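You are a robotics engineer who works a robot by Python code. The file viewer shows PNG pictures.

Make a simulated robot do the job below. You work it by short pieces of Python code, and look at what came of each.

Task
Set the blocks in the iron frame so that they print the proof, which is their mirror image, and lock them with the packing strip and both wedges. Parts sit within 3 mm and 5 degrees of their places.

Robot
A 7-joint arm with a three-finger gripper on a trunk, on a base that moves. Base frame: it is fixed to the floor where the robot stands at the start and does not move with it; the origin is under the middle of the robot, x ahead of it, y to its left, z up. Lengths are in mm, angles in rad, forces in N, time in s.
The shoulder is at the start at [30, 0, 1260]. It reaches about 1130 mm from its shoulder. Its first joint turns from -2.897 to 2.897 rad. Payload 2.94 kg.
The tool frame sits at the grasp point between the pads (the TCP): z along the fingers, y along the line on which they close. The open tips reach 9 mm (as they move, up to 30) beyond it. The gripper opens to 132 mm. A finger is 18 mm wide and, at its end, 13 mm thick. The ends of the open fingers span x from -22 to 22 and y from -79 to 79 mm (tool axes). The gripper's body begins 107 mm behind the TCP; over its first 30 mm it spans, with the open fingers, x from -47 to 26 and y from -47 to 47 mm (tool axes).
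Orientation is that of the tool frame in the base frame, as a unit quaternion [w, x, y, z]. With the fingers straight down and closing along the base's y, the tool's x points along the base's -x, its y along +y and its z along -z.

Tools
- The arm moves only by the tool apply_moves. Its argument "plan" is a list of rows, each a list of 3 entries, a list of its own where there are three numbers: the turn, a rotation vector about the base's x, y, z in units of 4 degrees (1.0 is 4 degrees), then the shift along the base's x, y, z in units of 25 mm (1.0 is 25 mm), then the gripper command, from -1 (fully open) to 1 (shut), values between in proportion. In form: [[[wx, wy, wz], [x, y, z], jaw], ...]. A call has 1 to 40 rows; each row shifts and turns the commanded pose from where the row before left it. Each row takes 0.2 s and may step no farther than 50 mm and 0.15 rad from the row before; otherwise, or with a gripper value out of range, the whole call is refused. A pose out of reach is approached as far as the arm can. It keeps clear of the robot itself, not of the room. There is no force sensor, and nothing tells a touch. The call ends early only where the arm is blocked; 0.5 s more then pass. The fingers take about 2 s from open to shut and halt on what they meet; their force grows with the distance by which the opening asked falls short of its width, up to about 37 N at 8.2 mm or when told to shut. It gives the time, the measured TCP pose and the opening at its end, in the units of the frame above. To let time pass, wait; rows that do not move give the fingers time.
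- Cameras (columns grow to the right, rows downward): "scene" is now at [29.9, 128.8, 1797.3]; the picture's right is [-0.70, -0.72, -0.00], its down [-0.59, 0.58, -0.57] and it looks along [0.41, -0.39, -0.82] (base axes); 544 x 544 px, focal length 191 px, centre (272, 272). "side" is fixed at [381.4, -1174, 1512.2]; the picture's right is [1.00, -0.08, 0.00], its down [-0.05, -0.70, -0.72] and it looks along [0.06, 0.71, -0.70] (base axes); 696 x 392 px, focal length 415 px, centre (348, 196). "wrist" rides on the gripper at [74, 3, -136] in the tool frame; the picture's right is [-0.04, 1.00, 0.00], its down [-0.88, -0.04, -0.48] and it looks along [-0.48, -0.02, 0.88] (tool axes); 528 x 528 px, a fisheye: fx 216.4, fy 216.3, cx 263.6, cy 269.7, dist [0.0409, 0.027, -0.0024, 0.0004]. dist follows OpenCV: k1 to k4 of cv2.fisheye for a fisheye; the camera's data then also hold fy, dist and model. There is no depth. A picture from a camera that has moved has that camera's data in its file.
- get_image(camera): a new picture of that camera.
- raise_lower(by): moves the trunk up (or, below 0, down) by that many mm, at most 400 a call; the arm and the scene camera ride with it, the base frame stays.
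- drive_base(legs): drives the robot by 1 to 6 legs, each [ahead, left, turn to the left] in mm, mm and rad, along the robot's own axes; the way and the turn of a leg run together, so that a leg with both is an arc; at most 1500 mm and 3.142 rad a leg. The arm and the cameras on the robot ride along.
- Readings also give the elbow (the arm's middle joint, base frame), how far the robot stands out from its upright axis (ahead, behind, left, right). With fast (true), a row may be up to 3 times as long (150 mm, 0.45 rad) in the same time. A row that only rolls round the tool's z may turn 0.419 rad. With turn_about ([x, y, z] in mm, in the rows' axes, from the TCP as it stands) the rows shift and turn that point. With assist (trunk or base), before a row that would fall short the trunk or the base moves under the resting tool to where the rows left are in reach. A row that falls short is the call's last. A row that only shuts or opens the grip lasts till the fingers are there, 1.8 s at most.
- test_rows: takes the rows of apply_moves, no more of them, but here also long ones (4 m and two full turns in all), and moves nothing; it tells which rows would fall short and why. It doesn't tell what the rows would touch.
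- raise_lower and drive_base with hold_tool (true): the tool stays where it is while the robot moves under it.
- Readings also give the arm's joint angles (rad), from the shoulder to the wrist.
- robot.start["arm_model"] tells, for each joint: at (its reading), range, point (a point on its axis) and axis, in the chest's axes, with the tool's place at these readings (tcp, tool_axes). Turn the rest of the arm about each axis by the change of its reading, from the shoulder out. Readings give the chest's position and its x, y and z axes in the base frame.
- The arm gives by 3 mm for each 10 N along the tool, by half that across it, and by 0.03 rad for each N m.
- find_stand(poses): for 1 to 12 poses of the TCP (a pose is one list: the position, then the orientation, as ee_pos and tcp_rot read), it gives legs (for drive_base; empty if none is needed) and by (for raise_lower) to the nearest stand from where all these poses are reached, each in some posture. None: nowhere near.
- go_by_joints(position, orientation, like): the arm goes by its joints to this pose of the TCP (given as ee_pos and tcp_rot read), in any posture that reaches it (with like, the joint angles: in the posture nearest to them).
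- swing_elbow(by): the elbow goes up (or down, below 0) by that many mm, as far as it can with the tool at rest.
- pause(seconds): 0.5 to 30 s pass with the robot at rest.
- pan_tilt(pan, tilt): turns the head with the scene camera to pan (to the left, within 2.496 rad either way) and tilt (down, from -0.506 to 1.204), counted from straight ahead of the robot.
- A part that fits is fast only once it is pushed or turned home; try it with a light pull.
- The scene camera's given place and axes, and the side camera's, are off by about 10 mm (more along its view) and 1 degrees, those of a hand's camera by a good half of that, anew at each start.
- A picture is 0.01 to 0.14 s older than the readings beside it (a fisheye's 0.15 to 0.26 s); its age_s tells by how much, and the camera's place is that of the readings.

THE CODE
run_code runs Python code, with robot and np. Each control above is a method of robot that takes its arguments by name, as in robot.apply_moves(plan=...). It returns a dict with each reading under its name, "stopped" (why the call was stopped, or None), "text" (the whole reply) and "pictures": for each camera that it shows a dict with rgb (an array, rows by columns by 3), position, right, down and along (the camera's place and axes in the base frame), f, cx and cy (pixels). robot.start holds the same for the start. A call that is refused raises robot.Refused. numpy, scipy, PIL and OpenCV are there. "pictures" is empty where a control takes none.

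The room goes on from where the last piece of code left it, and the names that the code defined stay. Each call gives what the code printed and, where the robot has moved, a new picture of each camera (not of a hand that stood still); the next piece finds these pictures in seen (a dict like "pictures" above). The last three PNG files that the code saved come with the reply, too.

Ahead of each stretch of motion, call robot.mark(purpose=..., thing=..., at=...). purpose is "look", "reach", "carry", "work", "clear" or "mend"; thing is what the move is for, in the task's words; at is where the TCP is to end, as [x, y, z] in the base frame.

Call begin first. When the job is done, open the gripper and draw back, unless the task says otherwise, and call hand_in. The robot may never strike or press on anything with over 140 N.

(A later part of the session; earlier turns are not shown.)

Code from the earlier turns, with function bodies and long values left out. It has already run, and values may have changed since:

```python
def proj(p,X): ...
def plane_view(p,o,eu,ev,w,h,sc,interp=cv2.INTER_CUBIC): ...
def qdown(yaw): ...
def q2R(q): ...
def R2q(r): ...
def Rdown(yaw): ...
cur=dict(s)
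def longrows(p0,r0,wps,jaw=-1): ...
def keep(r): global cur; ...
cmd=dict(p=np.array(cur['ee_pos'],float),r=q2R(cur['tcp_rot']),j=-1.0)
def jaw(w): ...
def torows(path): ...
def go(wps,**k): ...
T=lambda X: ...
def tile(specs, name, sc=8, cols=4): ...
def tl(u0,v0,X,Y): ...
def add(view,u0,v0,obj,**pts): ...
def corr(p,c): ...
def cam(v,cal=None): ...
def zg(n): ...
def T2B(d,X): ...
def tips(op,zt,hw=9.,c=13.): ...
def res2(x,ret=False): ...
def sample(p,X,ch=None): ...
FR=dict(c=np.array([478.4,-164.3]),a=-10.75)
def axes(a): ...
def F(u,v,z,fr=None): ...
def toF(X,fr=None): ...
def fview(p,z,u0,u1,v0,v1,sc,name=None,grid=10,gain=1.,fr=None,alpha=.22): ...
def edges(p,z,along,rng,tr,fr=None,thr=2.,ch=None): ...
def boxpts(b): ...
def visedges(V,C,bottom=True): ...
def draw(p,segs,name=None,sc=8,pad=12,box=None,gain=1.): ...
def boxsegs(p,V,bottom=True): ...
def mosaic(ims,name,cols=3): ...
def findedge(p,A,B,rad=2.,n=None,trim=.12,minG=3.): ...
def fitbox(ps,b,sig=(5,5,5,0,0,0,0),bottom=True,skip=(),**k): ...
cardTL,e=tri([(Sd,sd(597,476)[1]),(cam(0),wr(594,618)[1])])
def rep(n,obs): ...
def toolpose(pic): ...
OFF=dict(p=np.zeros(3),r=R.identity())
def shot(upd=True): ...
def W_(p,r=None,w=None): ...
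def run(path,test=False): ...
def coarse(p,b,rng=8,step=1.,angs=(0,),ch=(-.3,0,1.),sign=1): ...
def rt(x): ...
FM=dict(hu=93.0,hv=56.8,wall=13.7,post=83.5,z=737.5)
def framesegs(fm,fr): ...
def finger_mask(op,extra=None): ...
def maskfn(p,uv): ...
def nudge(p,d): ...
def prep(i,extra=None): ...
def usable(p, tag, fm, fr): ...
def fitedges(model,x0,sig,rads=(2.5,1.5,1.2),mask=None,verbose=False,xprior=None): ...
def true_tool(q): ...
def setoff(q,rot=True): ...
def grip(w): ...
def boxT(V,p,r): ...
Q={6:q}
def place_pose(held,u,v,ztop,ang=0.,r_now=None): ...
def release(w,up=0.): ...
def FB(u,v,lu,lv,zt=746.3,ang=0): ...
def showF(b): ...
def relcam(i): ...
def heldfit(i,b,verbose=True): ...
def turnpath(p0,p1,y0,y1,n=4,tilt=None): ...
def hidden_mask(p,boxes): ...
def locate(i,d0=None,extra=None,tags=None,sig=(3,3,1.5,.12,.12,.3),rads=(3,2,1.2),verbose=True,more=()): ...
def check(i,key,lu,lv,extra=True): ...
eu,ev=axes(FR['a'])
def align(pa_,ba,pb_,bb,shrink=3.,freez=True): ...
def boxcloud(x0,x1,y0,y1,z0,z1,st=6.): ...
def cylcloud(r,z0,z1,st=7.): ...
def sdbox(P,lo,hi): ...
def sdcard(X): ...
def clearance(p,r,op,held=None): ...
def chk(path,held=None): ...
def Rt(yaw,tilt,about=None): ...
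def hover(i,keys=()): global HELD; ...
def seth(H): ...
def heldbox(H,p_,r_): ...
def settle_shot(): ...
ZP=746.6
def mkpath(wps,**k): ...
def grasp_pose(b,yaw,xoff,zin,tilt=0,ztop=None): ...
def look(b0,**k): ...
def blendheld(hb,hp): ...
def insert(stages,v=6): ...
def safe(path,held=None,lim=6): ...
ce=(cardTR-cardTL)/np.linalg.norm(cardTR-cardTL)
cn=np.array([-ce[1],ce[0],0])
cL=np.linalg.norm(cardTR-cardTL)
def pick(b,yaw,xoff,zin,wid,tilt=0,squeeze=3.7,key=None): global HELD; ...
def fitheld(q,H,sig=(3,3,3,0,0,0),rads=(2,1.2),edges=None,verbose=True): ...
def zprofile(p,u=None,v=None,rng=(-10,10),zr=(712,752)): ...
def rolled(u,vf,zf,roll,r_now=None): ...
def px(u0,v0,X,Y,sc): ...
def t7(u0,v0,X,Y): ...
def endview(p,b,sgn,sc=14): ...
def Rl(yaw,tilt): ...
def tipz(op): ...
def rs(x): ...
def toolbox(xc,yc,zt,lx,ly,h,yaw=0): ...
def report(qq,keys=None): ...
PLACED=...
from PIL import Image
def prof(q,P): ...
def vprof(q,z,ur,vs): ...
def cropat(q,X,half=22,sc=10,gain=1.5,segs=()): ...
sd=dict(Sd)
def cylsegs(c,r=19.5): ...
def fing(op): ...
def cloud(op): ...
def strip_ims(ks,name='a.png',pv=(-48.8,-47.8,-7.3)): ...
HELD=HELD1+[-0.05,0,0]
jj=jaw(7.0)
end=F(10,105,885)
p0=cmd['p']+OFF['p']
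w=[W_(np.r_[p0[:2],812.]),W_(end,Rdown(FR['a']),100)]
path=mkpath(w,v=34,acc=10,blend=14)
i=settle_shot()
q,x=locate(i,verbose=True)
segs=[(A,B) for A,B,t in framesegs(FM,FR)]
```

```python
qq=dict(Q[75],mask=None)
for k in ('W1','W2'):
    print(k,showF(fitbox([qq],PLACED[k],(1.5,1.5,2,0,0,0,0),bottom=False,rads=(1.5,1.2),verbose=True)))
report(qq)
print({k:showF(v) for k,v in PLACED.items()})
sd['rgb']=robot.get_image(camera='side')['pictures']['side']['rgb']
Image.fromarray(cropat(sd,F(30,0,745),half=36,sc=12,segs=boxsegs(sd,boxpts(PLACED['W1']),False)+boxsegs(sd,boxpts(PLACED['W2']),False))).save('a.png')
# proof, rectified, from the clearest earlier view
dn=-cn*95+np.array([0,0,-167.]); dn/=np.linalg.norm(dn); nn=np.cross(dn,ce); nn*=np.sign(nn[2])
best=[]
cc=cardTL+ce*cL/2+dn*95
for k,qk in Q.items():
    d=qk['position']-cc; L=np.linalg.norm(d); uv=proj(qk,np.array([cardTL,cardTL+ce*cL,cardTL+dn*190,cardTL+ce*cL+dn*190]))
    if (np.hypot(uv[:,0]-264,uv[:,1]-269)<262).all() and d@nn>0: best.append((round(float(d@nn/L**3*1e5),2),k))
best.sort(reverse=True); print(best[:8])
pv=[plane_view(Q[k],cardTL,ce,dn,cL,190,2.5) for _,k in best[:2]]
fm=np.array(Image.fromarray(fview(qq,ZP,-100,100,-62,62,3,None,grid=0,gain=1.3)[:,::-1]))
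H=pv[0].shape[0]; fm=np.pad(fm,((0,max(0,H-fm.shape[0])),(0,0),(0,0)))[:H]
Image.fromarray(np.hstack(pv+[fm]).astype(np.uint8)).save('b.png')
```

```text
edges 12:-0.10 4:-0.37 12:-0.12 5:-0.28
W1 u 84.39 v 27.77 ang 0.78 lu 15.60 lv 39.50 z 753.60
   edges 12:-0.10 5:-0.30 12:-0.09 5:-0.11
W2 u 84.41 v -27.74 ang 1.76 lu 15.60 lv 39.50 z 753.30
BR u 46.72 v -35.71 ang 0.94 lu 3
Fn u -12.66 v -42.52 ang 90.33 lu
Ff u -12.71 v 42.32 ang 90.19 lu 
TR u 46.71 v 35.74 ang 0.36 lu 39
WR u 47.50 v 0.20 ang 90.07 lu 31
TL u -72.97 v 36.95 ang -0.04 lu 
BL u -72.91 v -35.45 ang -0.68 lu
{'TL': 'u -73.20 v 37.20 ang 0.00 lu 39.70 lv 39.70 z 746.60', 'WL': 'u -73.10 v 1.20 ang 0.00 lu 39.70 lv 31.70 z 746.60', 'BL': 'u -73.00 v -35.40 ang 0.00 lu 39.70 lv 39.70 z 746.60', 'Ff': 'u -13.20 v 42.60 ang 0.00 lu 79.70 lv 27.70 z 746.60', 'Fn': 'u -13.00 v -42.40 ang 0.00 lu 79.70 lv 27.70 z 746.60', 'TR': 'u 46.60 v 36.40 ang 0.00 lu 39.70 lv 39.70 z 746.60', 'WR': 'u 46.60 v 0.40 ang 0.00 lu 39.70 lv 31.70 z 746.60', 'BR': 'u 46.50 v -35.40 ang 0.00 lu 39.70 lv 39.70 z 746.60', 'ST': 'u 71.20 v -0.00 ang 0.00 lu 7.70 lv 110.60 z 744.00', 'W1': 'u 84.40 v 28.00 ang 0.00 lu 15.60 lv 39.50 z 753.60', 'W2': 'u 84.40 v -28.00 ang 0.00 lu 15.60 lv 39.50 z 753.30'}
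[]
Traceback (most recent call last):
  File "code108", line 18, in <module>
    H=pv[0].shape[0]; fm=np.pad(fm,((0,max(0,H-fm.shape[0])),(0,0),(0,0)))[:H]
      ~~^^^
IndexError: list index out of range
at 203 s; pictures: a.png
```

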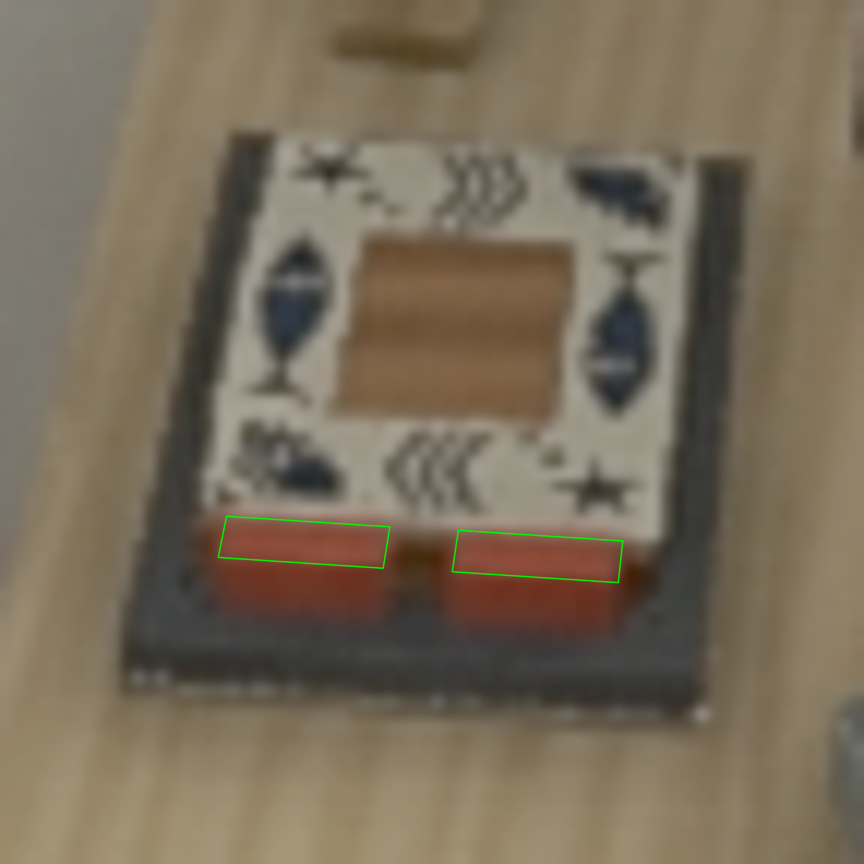

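```python
pv=[np.clip(255*(plane_view(Q[k],cardTL,ce,dn,cL,190,2.2)/255.)**(1/1.3),0,255) for k in (68,41)]
H=pv[0].shape[0]
fm=np.array(fview(qq,ZP,-100,100,-62,62,2.6,None,grid=0,gain=1.3))[:,::-1]
fm=np.pad(fm,((40,max(0,H-40-fm.shape[0])),(0,0),(0,0)))[:H]
Image.fromarray(np.hstack(pv+[fm]).astype(np.uint8)).save('b.png')
```

```text
at 203 s; pictures: b.png
```

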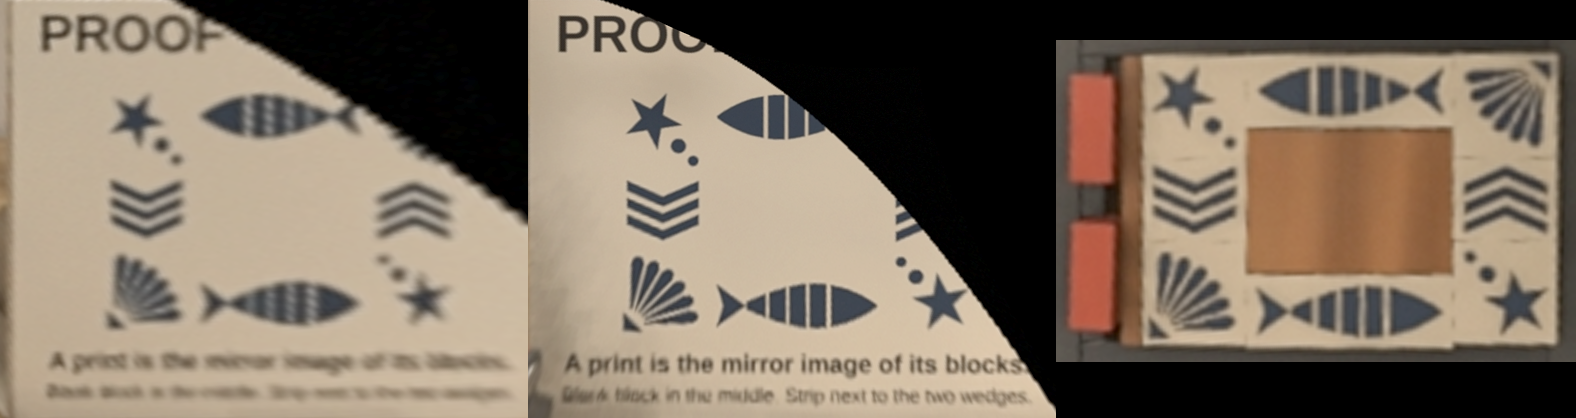

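Request:
hand_in()

```text
Handed in.
```

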